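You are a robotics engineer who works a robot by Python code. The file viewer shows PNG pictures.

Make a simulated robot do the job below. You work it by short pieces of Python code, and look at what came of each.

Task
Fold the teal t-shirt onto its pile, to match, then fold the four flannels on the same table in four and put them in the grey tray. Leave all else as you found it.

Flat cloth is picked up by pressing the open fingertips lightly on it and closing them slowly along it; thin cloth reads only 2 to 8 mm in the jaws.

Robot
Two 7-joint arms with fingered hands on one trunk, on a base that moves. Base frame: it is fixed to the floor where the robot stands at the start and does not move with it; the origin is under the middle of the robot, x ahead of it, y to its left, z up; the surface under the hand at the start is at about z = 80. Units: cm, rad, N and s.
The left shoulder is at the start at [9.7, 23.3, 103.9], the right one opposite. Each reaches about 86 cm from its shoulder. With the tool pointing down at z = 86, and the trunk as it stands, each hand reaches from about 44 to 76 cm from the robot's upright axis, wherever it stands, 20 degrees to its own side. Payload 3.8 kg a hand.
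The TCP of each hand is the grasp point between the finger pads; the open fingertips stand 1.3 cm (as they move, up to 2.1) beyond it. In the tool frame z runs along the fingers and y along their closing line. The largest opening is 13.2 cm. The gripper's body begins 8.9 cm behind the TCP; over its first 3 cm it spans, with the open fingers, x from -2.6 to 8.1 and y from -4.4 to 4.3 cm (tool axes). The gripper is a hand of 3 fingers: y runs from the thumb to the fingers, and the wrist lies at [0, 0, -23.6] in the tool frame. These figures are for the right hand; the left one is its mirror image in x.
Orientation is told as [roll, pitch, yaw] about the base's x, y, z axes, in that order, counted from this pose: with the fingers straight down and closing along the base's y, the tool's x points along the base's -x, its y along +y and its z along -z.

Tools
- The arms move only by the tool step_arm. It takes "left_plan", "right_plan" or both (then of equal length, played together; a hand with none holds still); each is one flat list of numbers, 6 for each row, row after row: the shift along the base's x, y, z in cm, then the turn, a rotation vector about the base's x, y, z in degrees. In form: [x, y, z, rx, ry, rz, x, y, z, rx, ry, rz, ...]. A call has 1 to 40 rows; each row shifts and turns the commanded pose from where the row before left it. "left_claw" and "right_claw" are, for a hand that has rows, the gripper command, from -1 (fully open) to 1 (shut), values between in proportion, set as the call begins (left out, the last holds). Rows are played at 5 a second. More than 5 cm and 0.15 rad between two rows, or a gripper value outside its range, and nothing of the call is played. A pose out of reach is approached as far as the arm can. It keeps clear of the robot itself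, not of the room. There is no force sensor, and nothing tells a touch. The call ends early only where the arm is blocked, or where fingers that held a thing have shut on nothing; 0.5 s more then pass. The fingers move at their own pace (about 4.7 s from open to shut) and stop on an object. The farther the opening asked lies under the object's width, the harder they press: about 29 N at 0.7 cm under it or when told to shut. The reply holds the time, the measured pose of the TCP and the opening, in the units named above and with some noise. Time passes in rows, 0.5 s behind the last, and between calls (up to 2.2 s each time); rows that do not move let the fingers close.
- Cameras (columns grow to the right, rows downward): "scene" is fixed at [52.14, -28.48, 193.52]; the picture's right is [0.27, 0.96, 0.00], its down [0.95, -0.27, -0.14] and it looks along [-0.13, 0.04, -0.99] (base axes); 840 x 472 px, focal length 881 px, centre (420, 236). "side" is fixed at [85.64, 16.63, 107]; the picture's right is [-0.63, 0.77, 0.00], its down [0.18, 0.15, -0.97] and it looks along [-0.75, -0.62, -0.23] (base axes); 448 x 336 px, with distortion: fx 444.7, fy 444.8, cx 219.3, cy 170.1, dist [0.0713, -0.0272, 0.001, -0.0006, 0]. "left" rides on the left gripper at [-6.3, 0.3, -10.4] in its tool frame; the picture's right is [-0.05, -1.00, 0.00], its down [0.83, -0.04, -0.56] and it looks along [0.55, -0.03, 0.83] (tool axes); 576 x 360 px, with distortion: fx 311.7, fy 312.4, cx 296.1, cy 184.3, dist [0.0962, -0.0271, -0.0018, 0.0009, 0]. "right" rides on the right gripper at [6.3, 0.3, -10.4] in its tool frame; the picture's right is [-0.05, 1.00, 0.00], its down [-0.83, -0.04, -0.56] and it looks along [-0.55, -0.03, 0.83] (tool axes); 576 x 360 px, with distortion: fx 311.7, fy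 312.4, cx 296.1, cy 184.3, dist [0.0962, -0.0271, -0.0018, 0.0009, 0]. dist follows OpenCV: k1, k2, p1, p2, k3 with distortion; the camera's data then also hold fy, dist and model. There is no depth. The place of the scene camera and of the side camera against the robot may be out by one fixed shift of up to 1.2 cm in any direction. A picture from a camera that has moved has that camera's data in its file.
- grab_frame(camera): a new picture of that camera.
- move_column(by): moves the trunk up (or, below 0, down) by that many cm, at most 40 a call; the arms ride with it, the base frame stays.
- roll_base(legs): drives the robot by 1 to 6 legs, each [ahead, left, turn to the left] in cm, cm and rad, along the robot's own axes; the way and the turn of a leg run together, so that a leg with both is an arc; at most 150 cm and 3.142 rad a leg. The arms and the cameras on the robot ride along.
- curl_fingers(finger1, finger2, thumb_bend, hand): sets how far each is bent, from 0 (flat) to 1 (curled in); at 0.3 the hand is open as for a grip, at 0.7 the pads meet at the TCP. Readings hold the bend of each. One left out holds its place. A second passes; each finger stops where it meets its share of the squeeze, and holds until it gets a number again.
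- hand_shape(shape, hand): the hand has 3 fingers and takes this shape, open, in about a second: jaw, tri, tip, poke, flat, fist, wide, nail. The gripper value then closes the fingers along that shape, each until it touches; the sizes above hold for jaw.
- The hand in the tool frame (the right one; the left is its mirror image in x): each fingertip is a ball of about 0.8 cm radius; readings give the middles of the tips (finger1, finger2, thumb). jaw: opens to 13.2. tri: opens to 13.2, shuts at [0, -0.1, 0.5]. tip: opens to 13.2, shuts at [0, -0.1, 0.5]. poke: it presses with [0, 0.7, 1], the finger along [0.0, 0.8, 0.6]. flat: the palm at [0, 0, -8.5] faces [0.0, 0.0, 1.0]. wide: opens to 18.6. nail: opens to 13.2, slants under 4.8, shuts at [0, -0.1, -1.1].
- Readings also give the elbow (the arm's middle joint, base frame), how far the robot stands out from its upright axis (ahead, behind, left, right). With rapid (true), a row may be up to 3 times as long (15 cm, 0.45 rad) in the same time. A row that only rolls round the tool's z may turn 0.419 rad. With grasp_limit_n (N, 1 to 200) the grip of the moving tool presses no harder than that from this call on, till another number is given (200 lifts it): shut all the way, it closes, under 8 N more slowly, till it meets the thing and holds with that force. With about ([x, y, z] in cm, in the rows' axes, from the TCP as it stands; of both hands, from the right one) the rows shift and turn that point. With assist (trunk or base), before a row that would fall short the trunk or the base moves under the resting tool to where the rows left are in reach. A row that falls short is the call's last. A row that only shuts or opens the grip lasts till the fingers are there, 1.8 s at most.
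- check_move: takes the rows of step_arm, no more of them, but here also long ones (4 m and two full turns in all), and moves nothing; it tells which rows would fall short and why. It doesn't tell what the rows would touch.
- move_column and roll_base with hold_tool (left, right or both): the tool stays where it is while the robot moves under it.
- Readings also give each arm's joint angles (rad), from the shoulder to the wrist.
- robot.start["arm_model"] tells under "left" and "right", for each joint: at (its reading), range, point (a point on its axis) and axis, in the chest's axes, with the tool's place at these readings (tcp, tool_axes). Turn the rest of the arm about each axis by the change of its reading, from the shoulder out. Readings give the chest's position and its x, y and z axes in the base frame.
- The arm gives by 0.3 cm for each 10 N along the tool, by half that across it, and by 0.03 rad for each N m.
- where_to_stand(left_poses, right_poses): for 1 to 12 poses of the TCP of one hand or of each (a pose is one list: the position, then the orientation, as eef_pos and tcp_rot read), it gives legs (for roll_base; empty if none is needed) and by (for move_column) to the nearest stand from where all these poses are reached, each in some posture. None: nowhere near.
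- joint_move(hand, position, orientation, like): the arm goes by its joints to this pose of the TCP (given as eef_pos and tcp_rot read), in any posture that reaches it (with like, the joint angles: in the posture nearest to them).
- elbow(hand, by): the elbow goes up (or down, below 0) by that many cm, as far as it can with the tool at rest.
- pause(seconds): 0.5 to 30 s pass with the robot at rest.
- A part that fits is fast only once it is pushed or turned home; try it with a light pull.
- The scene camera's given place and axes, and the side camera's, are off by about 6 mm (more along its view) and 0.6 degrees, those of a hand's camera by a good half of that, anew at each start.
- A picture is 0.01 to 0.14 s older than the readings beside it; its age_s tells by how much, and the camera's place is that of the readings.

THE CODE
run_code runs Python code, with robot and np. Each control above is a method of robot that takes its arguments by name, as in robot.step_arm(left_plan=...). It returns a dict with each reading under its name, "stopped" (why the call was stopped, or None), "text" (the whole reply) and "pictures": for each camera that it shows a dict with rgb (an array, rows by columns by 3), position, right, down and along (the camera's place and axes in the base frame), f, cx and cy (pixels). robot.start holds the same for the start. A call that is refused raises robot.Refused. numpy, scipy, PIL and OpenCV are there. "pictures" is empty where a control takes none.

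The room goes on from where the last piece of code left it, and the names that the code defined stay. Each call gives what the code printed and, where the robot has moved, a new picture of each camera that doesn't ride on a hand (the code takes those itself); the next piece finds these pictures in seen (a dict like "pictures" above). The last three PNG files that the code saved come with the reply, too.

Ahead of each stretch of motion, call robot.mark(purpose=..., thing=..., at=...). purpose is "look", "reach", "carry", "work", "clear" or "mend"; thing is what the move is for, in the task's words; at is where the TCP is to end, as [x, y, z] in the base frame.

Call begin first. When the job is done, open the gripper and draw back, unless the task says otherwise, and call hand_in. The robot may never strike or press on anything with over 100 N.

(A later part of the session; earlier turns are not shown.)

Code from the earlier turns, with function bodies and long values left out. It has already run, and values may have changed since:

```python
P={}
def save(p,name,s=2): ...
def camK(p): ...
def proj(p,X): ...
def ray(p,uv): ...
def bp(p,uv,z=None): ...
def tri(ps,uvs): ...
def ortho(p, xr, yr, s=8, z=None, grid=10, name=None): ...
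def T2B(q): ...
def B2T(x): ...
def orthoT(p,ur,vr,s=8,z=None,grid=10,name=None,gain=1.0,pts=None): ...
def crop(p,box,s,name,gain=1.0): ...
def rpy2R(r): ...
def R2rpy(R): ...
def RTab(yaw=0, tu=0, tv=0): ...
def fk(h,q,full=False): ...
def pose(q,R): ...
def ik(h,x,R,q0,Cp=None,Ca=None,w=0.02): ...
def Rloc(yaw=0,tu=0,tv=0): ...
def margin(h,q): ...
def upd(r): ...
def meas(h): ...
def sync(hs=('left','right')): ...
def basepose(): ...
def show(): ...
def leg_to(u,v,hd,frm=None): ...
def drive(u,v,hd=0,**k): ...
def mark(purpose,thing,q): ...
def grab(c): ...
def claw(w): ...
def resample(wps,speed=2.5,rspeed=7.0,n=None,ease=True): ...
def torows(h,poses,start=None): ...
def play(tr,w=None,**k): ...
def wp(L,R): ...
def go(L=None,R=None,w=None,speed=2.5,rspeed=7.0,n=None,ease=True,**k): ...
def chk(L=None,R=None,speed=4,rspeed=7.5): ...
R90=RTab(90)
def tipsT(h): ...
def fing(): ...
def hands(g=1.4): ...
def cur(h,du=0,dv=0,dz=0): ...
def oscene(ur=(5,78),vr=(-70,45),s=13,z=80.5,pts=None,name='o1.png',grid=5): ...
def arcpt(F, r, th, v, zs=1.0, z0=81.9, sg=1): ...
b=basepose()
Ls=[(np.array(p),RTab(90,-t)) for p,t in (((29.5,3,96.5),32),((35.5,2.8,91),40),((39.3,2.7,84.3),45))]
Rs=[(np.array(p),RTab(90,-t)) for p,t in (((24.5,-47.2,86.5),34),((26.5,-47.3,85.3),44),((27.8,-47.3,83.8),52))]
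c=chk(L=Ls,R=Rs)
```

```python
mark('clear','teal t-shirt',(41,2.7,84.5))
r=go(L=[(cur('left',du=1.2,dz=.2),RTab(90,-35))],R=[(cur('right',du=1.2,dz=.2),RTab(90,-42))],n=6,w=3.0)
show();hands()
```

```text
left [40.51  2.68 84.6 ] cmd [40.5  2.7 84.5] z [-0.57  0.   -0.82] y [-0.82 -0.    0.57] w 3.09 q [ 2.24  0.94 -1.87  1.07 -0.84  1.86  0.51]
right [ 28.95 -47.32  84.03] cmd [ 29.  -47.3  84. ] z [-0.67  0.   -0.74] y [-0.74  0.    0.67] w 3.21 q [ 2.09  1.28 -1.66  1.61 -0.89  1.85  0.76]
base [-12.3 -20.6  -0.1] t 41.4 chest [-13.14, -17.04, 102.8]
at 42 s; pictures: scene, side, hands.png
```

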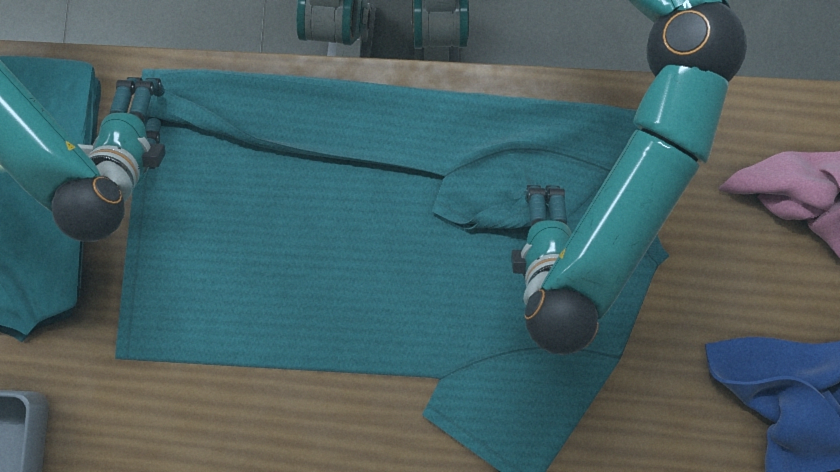

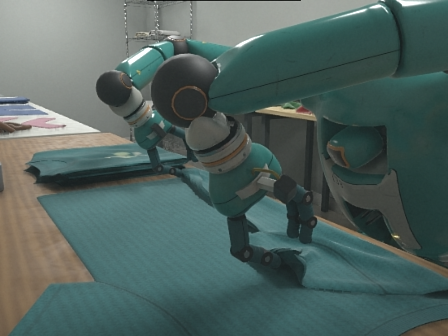

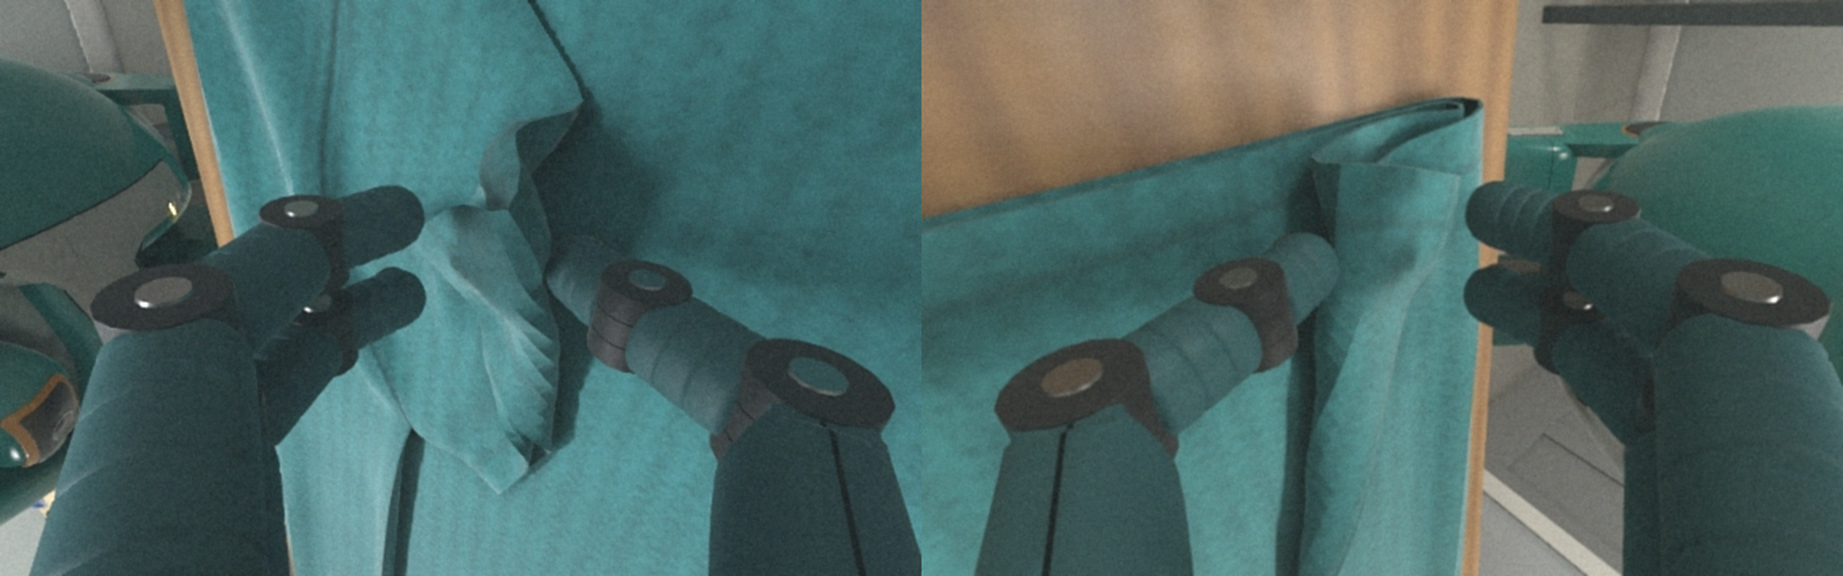

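```python
def hpx(x,y):  # pixel in hands.png -> (cam, uv)
    x/=1.6;y/=1.6
    return ('left',(x,y)) if x<576 else ('right',(x-576,y))
for z in (81,82,83):
    print(z,[B2T(bp(P[hpx(*a)[0]],hpx(*a)[1],z))[0].round(1).tolist() for a in ((1460,175),(1313,158),(1390,330),(1482,103),(420,235),(510,208),(550,300))])
print(tipsT('left').round(1),tipsT('right').round(1))
crop(grab('scene'),(110,50,330,180),7,'c.png',1.6)
crop(grab('side'),(130,140,350,300),7,'c2.png',1.6)
```

```text
81 [[23.1, -47.4, 81.0], [28.8, -49.5, 81.0], [26.7, -42.7, 81.0], [22.2, -49.5, 81.0], [35.7, 0.9, 81.0], [39.3, 2.9, 81.0], [41.0, 0.4, 81.0]]
82 [[24.3, -47.9, 82.0], [29.4, -49.8, 82.0], [27.5, -43.7, 82.0], [23.4, -49.9, 82.0], [36.6, 1.5, 82.0], [39.8, 3.4, 82.0], [41.4, 1.1, 82.0]]
83 [[25.4, -48.5, 83.0], [30.0, -50.2, 83.0], [28.3, -44.7, 83.0], [24.6, -50.2, 83.0], [37.4, 2.2, 83.0], [40.4, 3.9, 83.0], [41.9, 1.8, 83.0]]
[[38.3  3.9 85.5]
 [38.4  1.5 85.4]
 [42.3  2.7 82.9]] [[ 26.9 -48.5  85.2]
 [ 26.8 -46.2  85.3]
 [ 30.5 -47.4  82.1]]
at 42 s; pictures: c.png, c2.png
```

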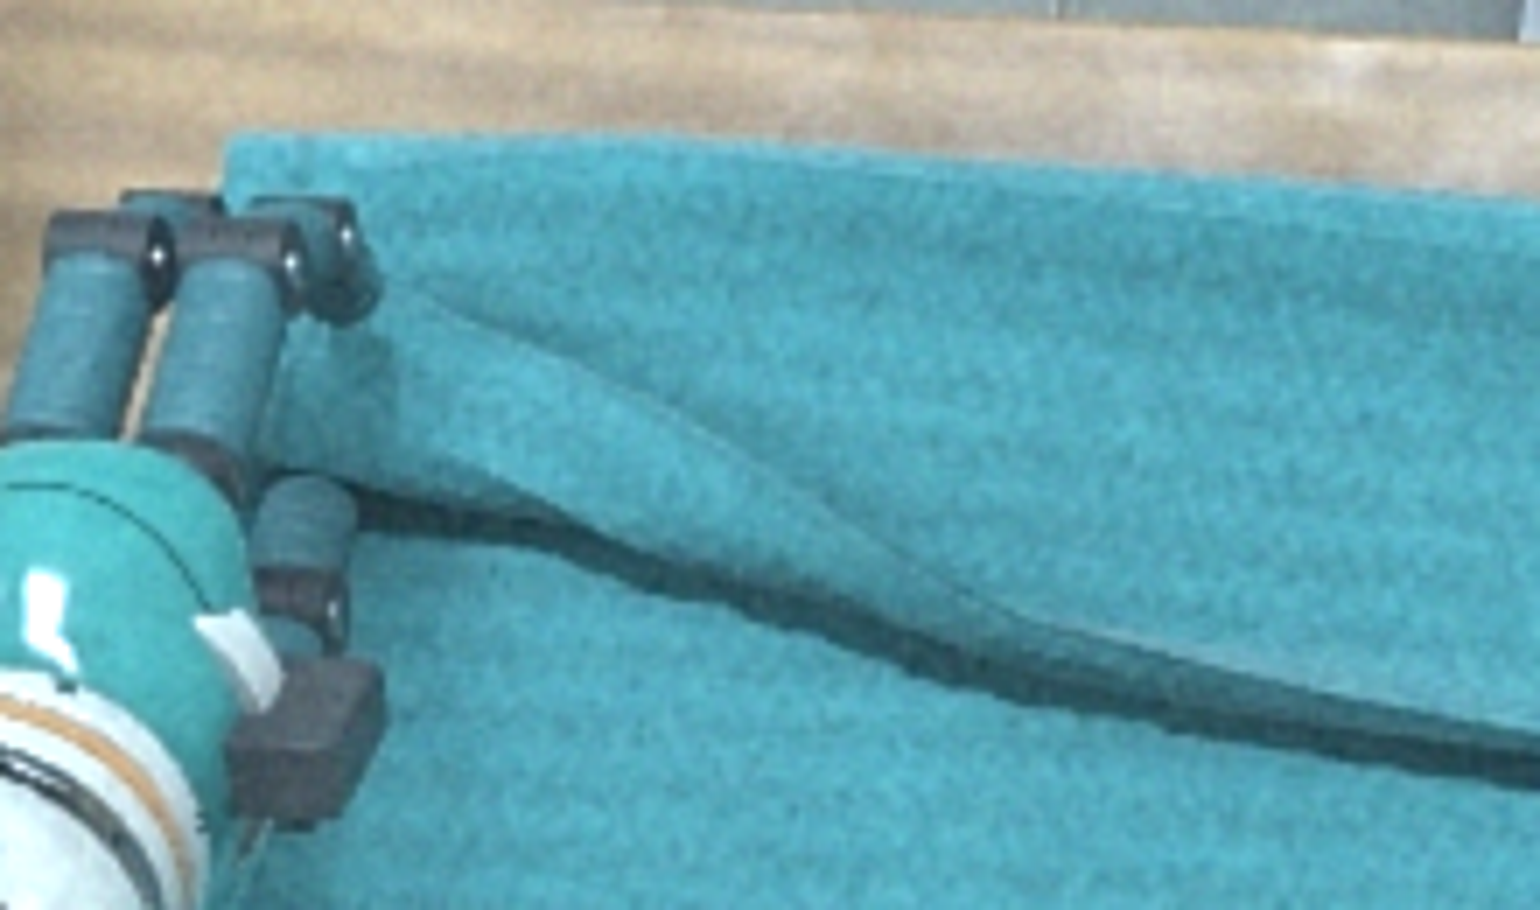

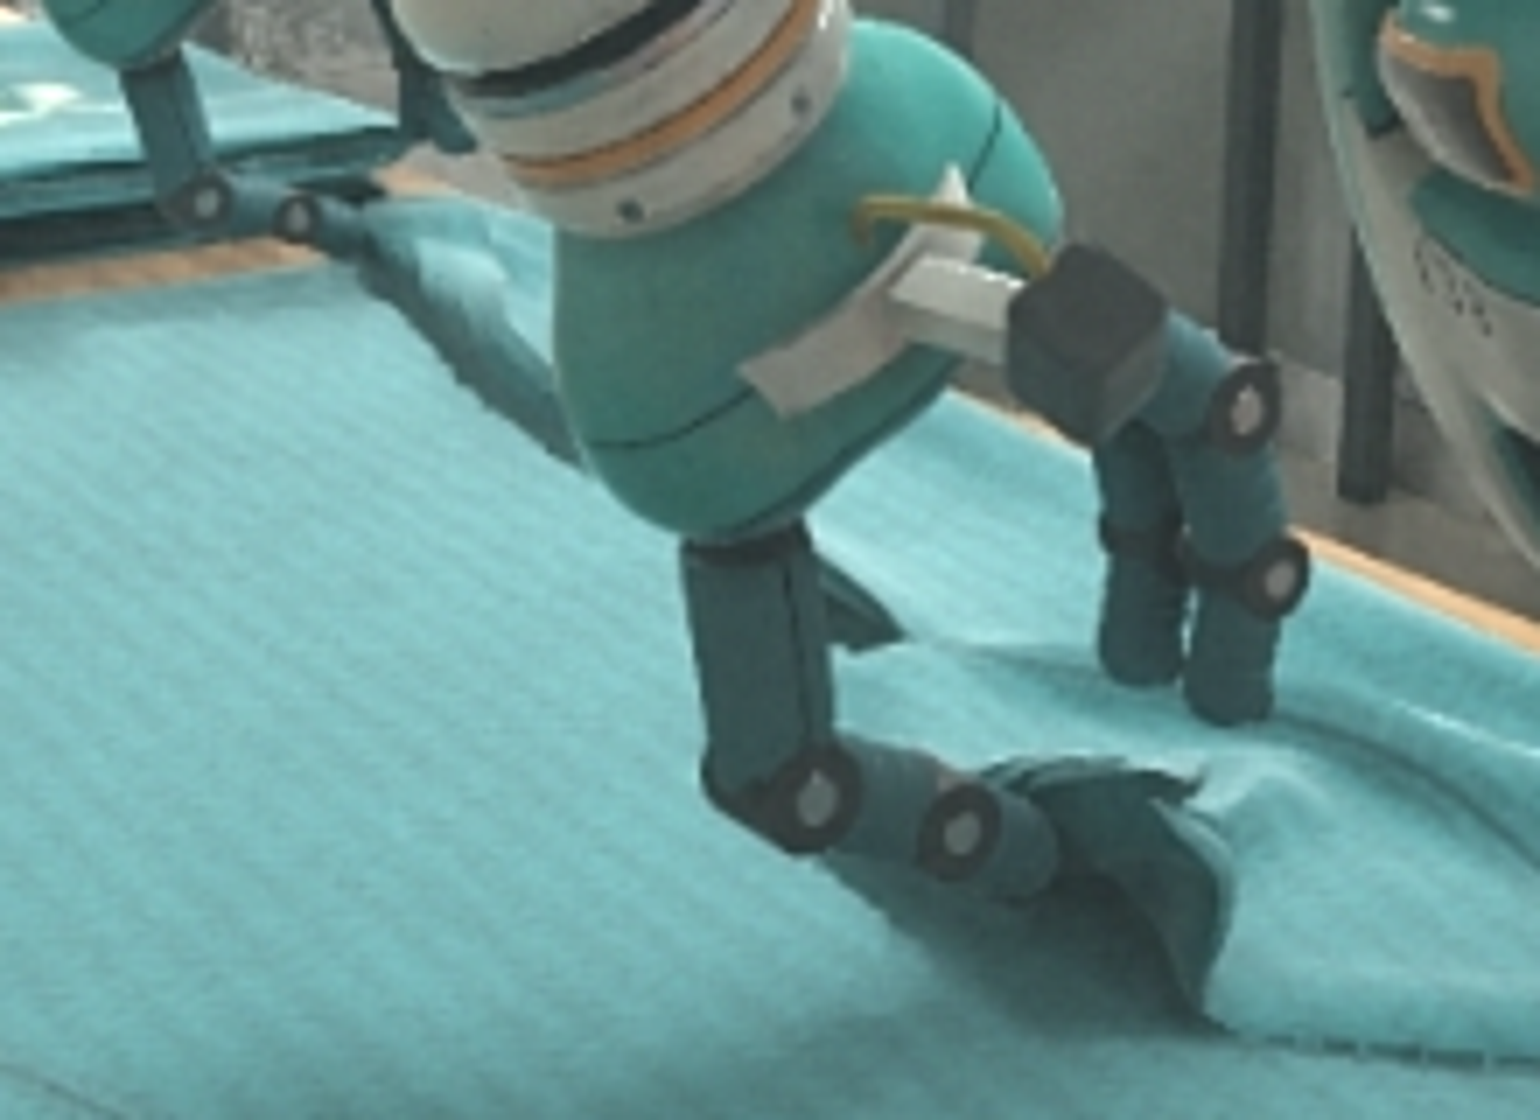

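```python
mark('work','teal t-shirt: stroke the near flap flat',(55,2.7,87))
r=go(L=[((39.5,2.7,83.4),RTab(90,-3)),((42,2.7,82.8),R90),((49,2.7,82.8),R90),((55,2.7,87),R90)],
     R=[((27.5,-46.6,83.4),RTab(90,-3)),((30,-46.6,82.8),R90),((37,-46.6,82.8),R90),((43,-46.6,87),R90)],w=4.5,speed=1.8)
show();hands();oscene()
```

```text
left [54.89  2.6  87.03] cmd [55.   2.7 87. ] z [-0.  0. -1.] y [-1.  0.  0.] w 4.53 q [ 2.32  0.92 -1.84  0.96 -1.11  1.46  0.45]
right [ 42.97 -46.63  87.1 ] cmd [ 43.  -46.6  87. ] z [ 0. -0. -1.] y [-1. -0. -0.] w 4.56 q [ 2.22  1.35 -1.56  1.68 -1.31  1.5   0.78]
base [-12.3 -20.6  -0.1] t 45.8 chest [-13.16, -17.04, 102.85]
at 46 s; pictures: scene, side, hands.png, o1.png
```

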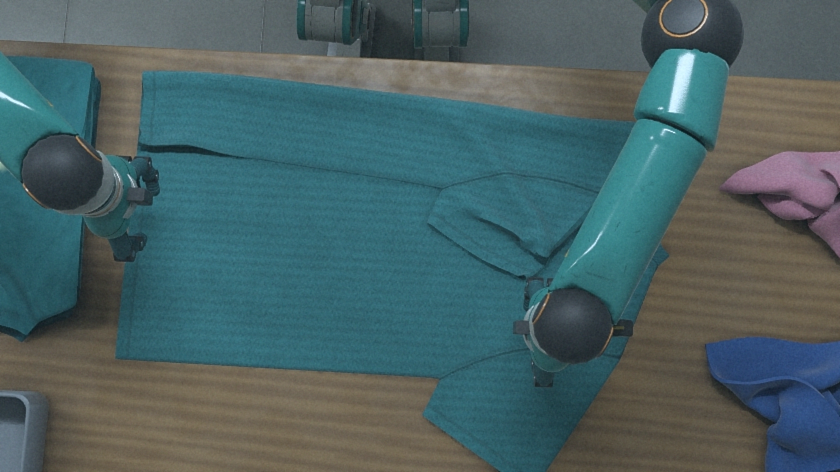

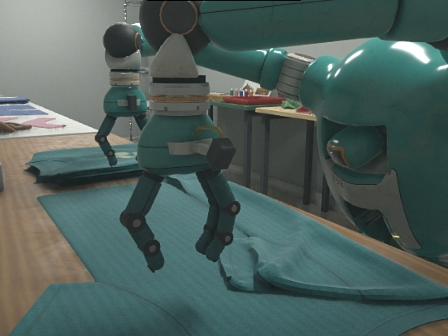

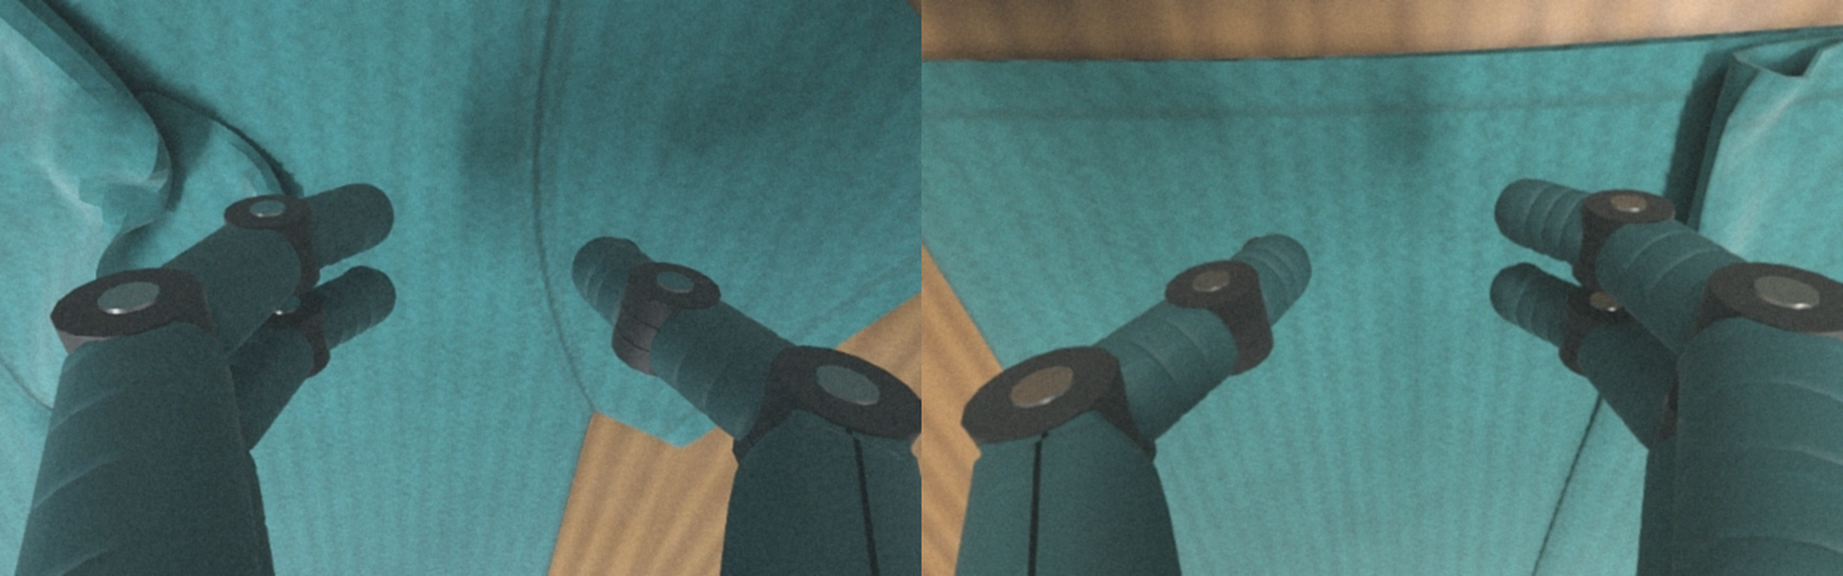

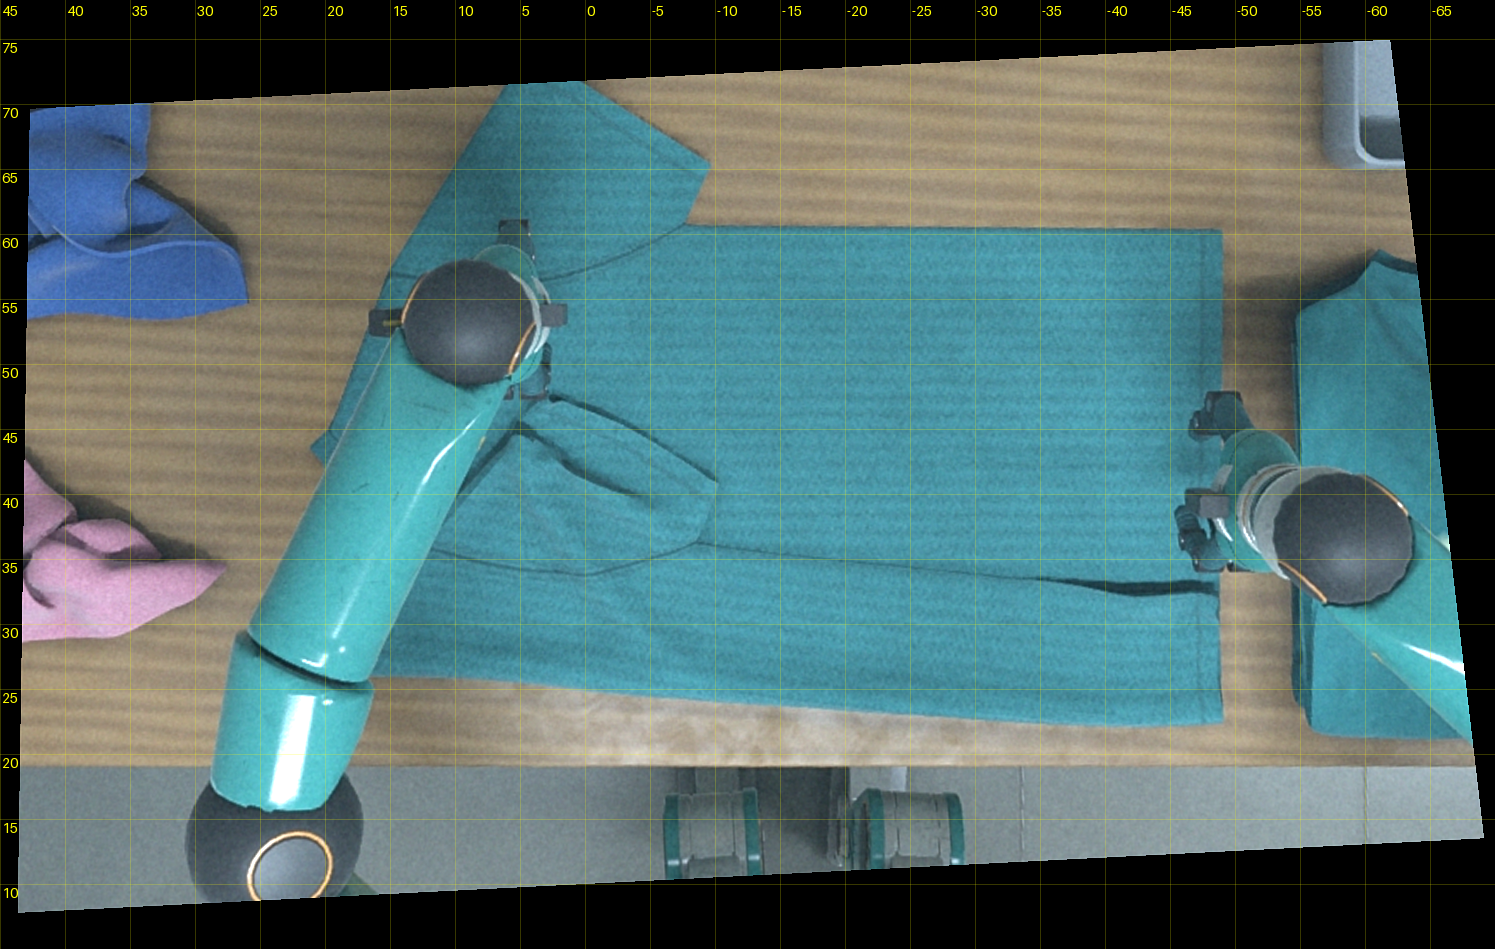

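```python
mark('mend','teal t-shirt: roll the near fold back at the shoulder',(28.5,7,82.1))
r=go(L=[(42,5.5,87),(35.2,7,84.5),(34.5,7,82.15),(31.5,7,82.1)],speed=2.0)
show();hands();oscene()
```

```text
left [31.41  6.97 82.17] cmd [31.5  7.  82.1] z [ 0.  0. -1.] y [-1.  0. -0.] w 4.53 q [ 2.45  1.59 -1.96  2.18 -1.37  1.26  0.99]
right [ 42.95 -46.63  87.03] cmd [ 43.  -46.6  87. ] z [ 0. -0. -1.] y [-1. -0. -0.] w 4.56 q [ 2.22  1.35 -1.56  1.68 -1.31  1.5   0.79]
base [-12.3 -20.6  -0.1] t 49.4 chest [-13.14, -17.05, 102.75]
at 50 s; pictures: scene, side, hands.png, o1.png
```

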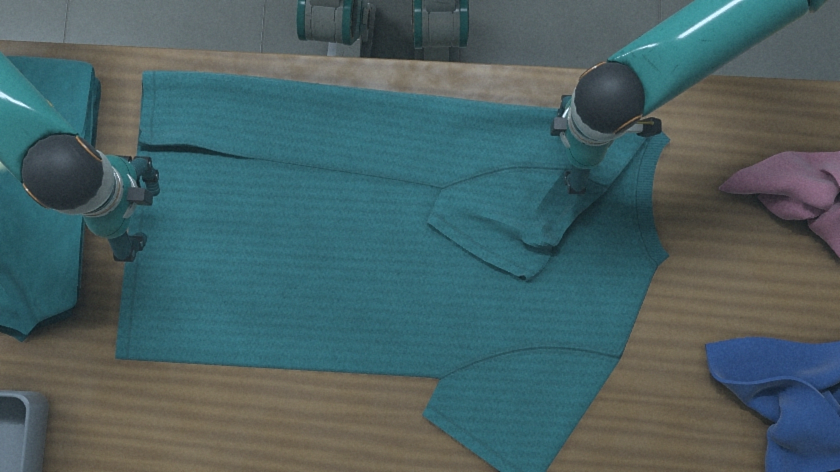

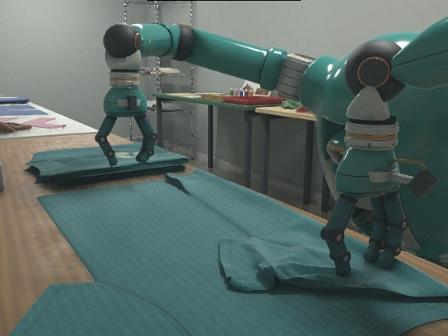

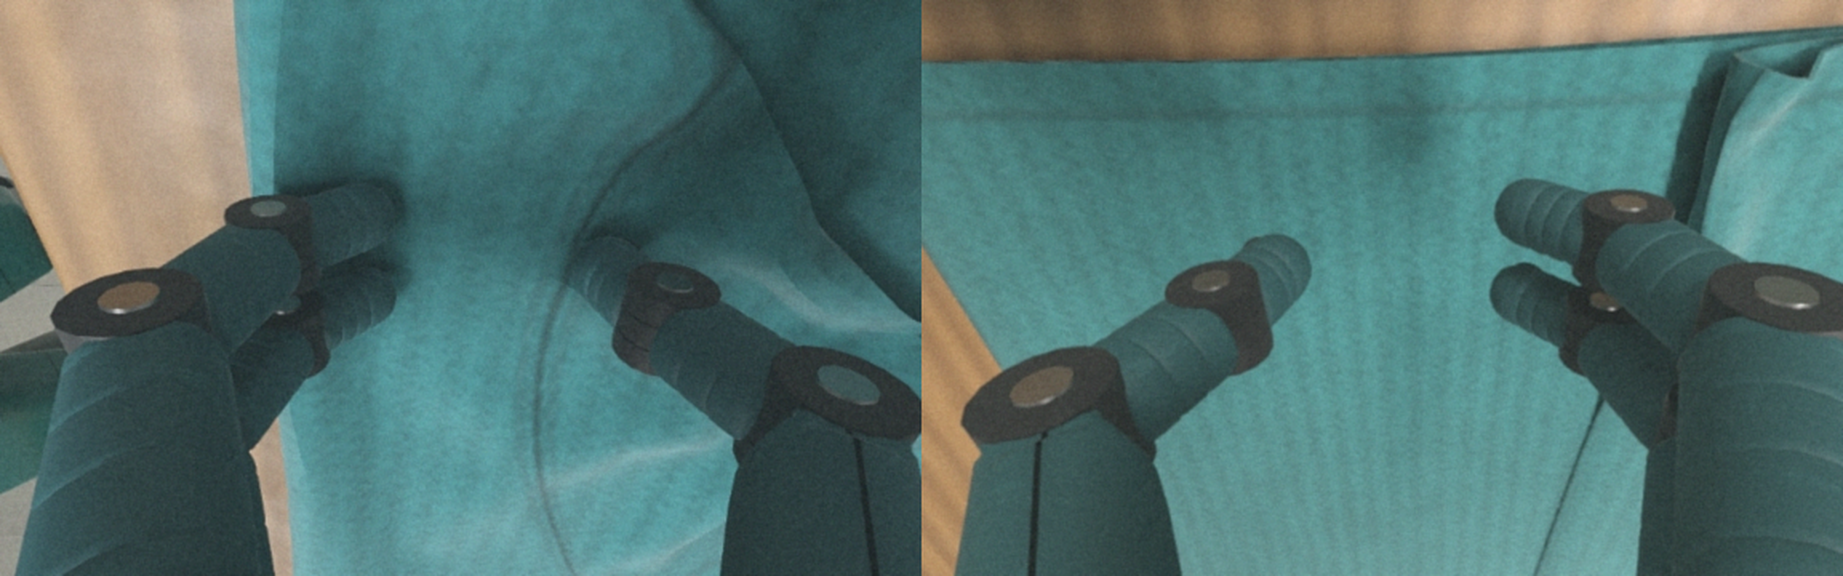

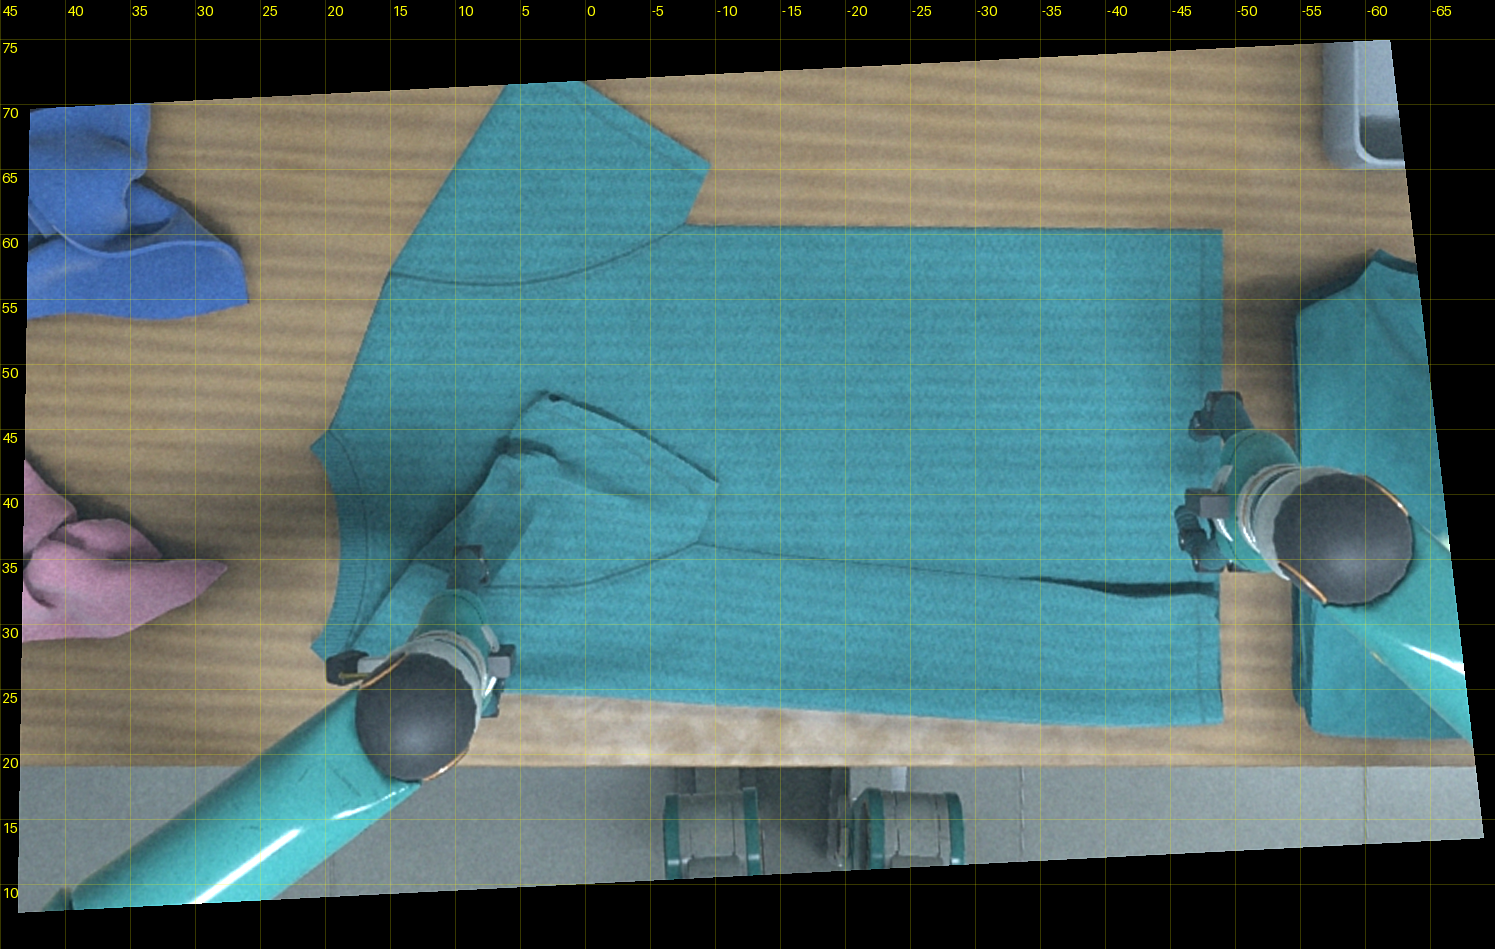

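```python
r=go(L=[(27.3,7,81.98)],speed=1.0)
show();hands();oscene()
print(B2T(bp(P['left'],[hpx(240,50)[1]],81)))
```

```text
left [27.26  6.95 82.02] cmd [27.3   7.   81.98] z [ 0. -0. -1.] y [-1.  0. -0.] w 4.53 q [ 2.45  1.68 -1.95  2.33 -1.41  1.28  1.07]
right [ 42.94 -46.64  87.03] cmd [ 43.  -46.6  87. ] z [ 0. -0. -1.] y [-1. -0. -0.] w 4.56 q [ 2.22  1.35 -1.56  1.68 -1.31  1.5   0.79]
base [-12.3 -20.6  -0.1] t 51.2 chest [-13.14, -17.04, 102.75]
[[22.30694915 11.37773937 81.        ]]
at 52 s; pictures: scene, side, hands.png, o1.png
```

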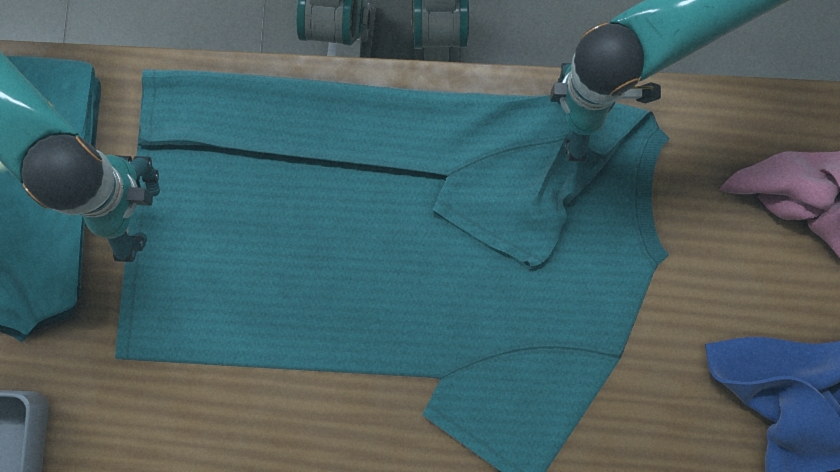

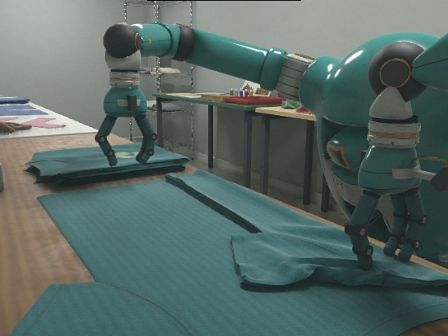

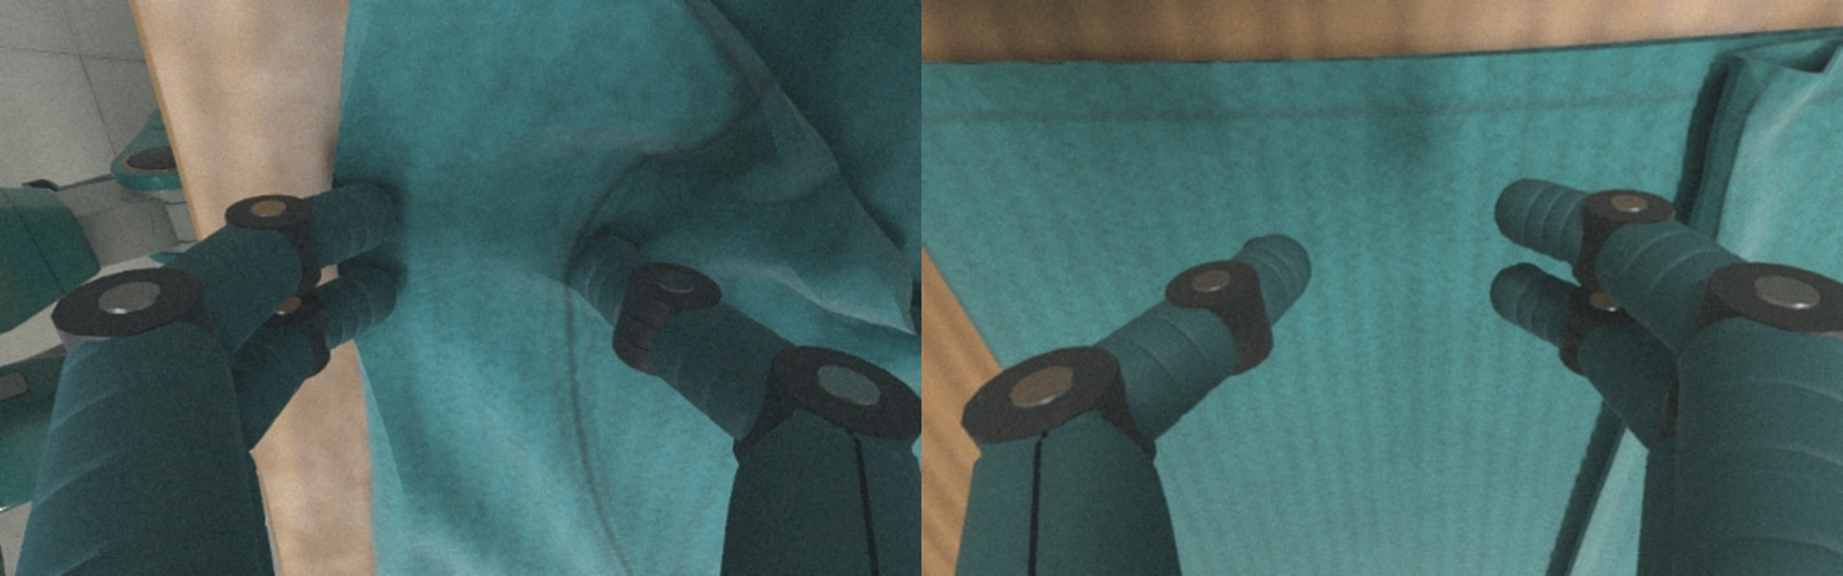

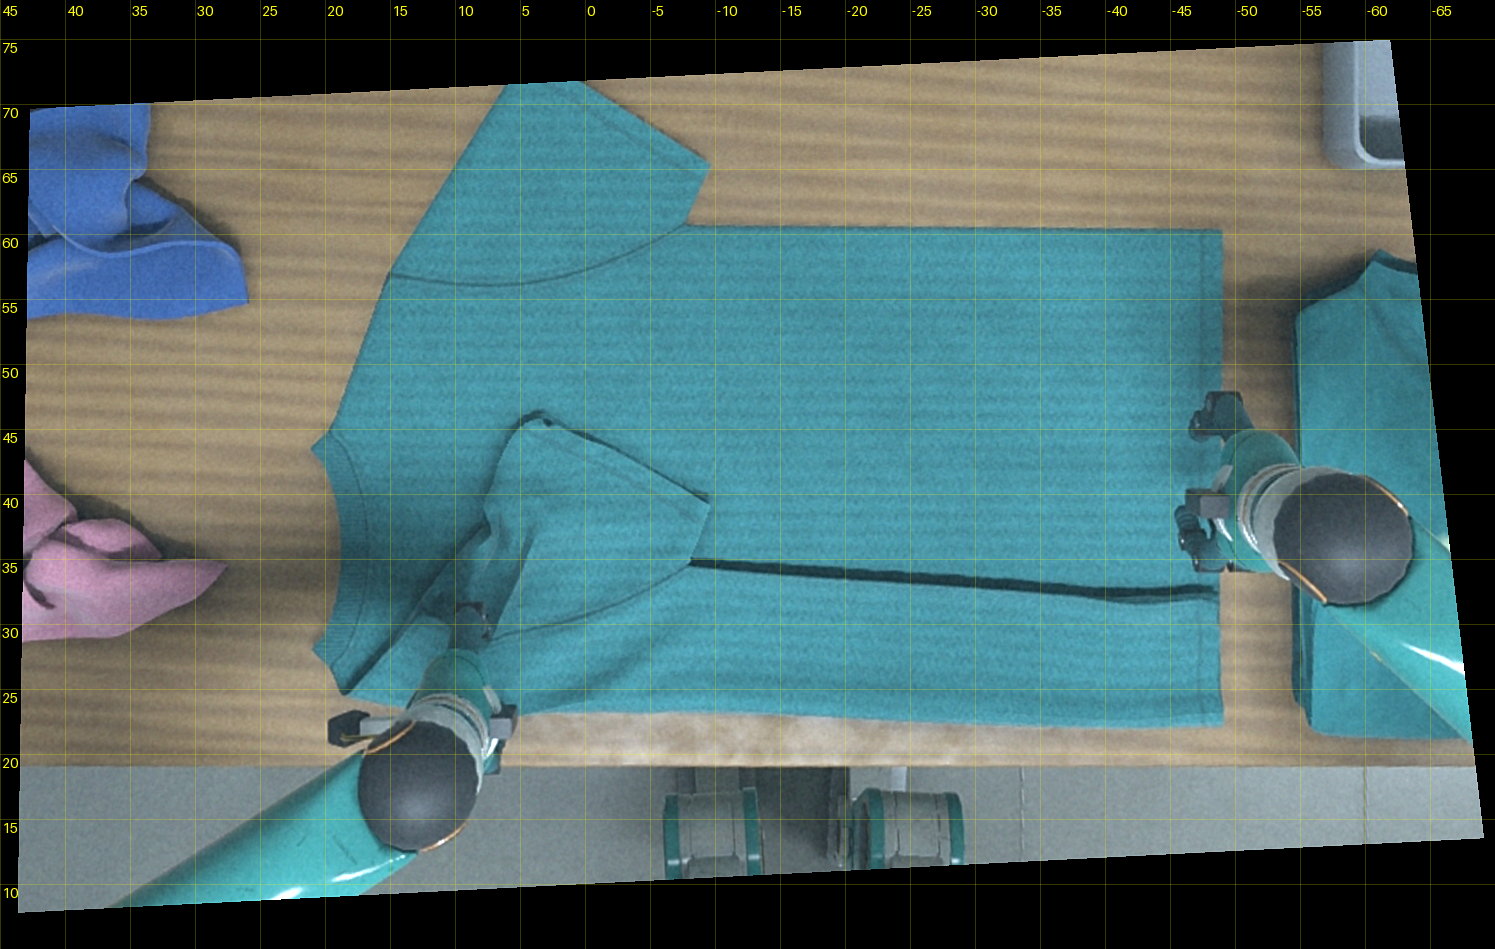

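```python
SOFF=T2B((0.2,-0.75,0))
def grab(c): 
    p=dict(robot.grab_frame(camera=c)['pictures'][c])
    if c=='scene': p['position']=np.array(p['position'])+SOFF
    P[c]=p;return p
mark('reach','teal t-shirt, far sleeve and far hem corner',(70,2.8,81.5))
r=go(L=[(27.6,7,85),(34,6,88.5),(56.5,2.8,87)],R=[(43.2,-46.7,87),(43.8,-46.9,87),(45.3,-47.4,87)],w=2.8,speed=3.0)
r=drive(0.3,-20.8,0)
show();hands();oscene()
chk(L=[(70.2,2.8,84),(70.2,2.8,81.3)])
```

```text
left [68.55  2.8  87.05] cmd [68.55  2.8  87.05] z [ 0.  0. -1.] y [-1. -0. -0.] w 2.79 q [ 2.29  0.87 -1.79  0.83 -1.13  1.5   0.39]
right [ 57.56 -47.44  87.05] cmd [ 57.56 -47.44  87.05] z [ 0. -0. -1.] y [-1.   -0.01 -0.  ] w 2.76 q [ 2.21  1.31 -1.56  1.56 -1.31  1.51  0.72]
base [ -0.  -20.6   0.2] t 56.6 chest [-1.7, -21.14, 102.8]
every row is in reach
left fingertips at the last pose, as now bent (base frame): [[65.7, -18.0, 80.8], [64.9, -20.3, 80.8], [69.6, -20.6, 80.9]]
at 57 s; pictures: scene, side, hands.png, o1.png
```

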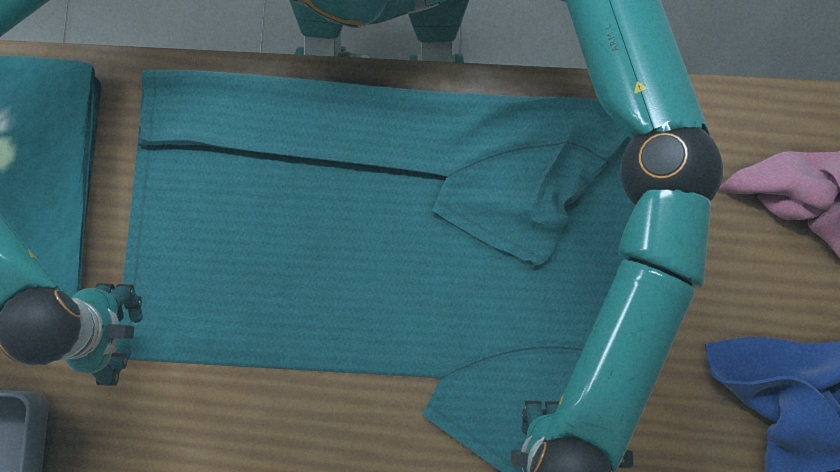

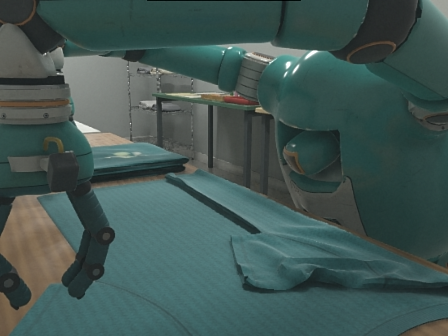

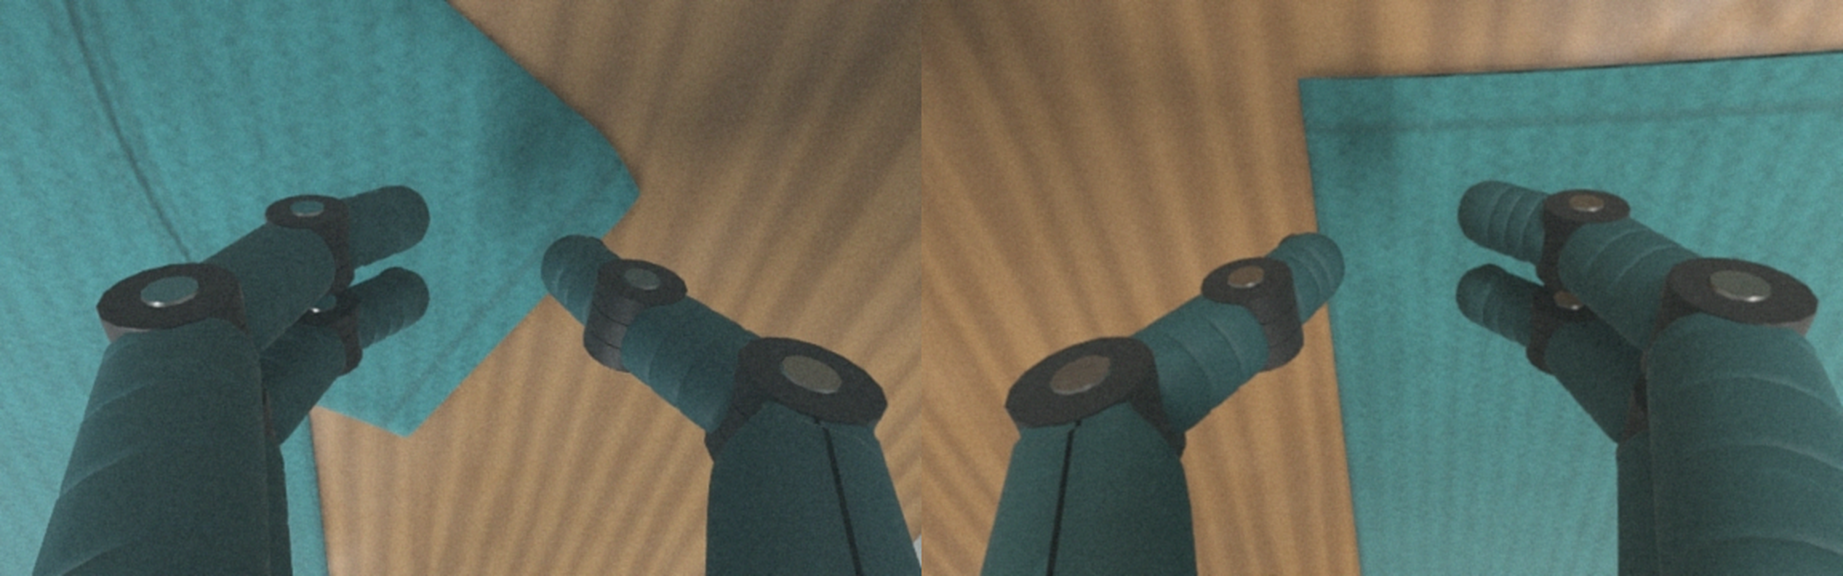

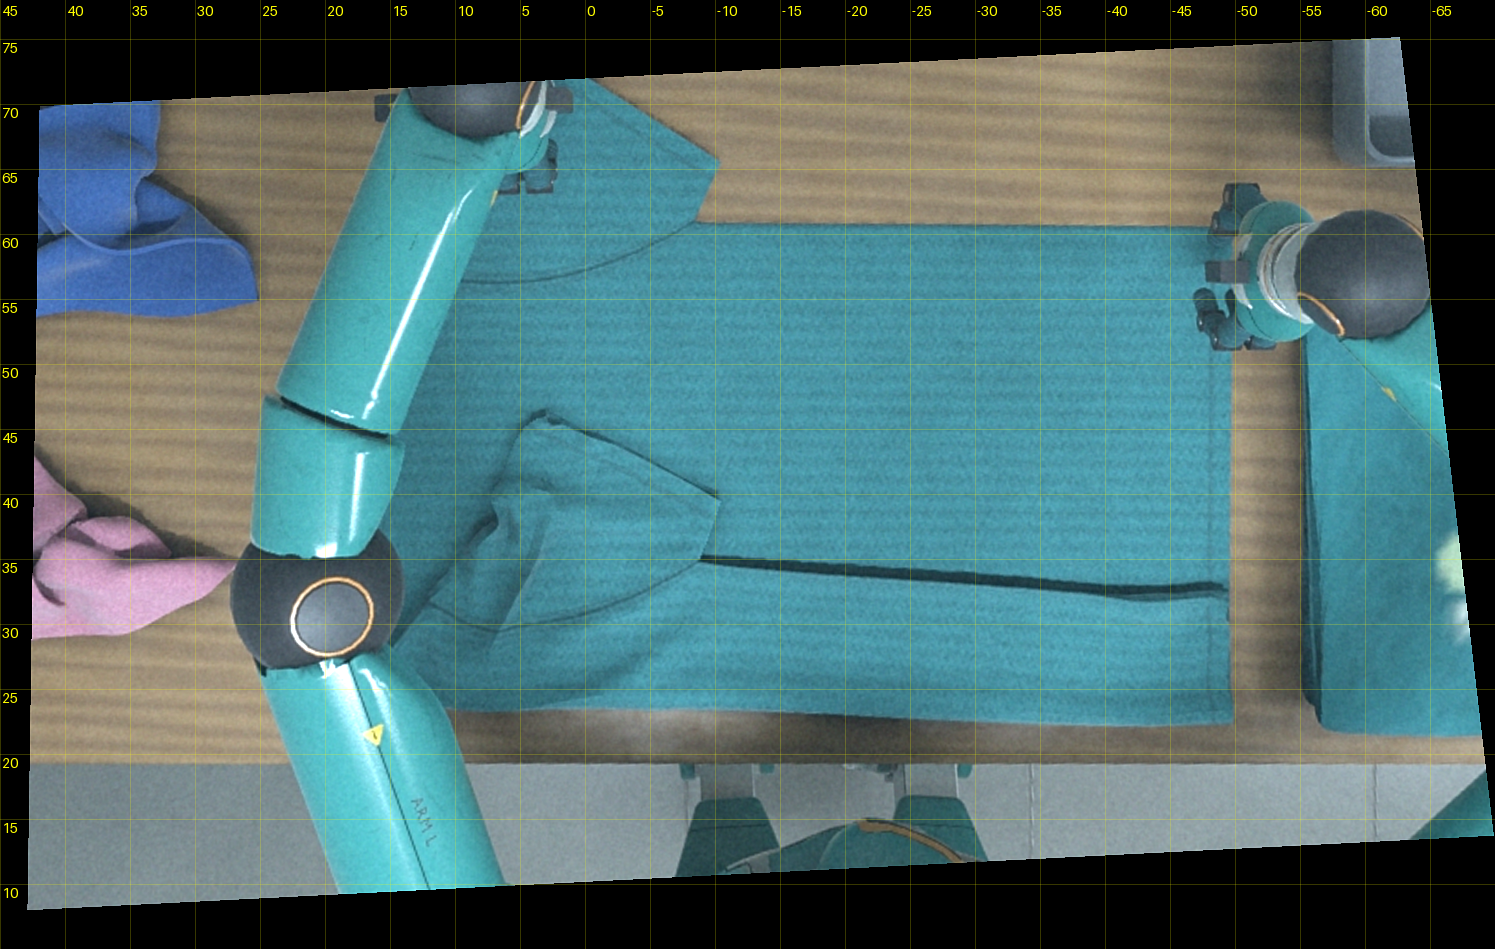

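```python
def hb(x,y,z=80.45):
    c,uv=hpx(x,y);return B2T(bp(P[c],uv,z))[0].round(2)
a=hb(640,190);b=hb(1299,78);print(a,b)
gl=np.array([min(a[0]-3.6,70.6),a[1]-0.3,81.35]);gr=np.array([b[0]-2.7,b[1]+2.4,81.25])
print(gl,gr)
mark('reach','teal t-shirt, far sleeve and far hem corner',gl)
r=go(L=[gl+[0,0,2],gl],R=[gr+[0,0,2],gr],speed=1.2)
show();hands()
```

```text
[74.41  2.61 80.45] [ 60.4  -50.67  80.45]
[70.6   2.31 81.35] [ 57.7  -48.27  81.25]
left [70.58  2.29 81.6 ] cmd [70.6   2.31 81.35] z [ 0. -0. -1.] y [-1. -0. -0.] w 2.79 q [ 2.18  0.75 -1.78  0.64 -1.14  1.45  0.31]
right [ 57.68 -48.32  81.42] cmd [ 57.7  -48.27  81.25] z [ 0. -0. -1.] y [-1.   -0.01 -0.  ] w 2.79 q [ 2.1   1.3  -1.58  1.58 -1.37  1.4   0.71]
base [  0.  -20.6   0.2] t 58.6 chest [-1.7, -21.14, 102.81]
at 59 s; pictures: scene, side, hands.png
```

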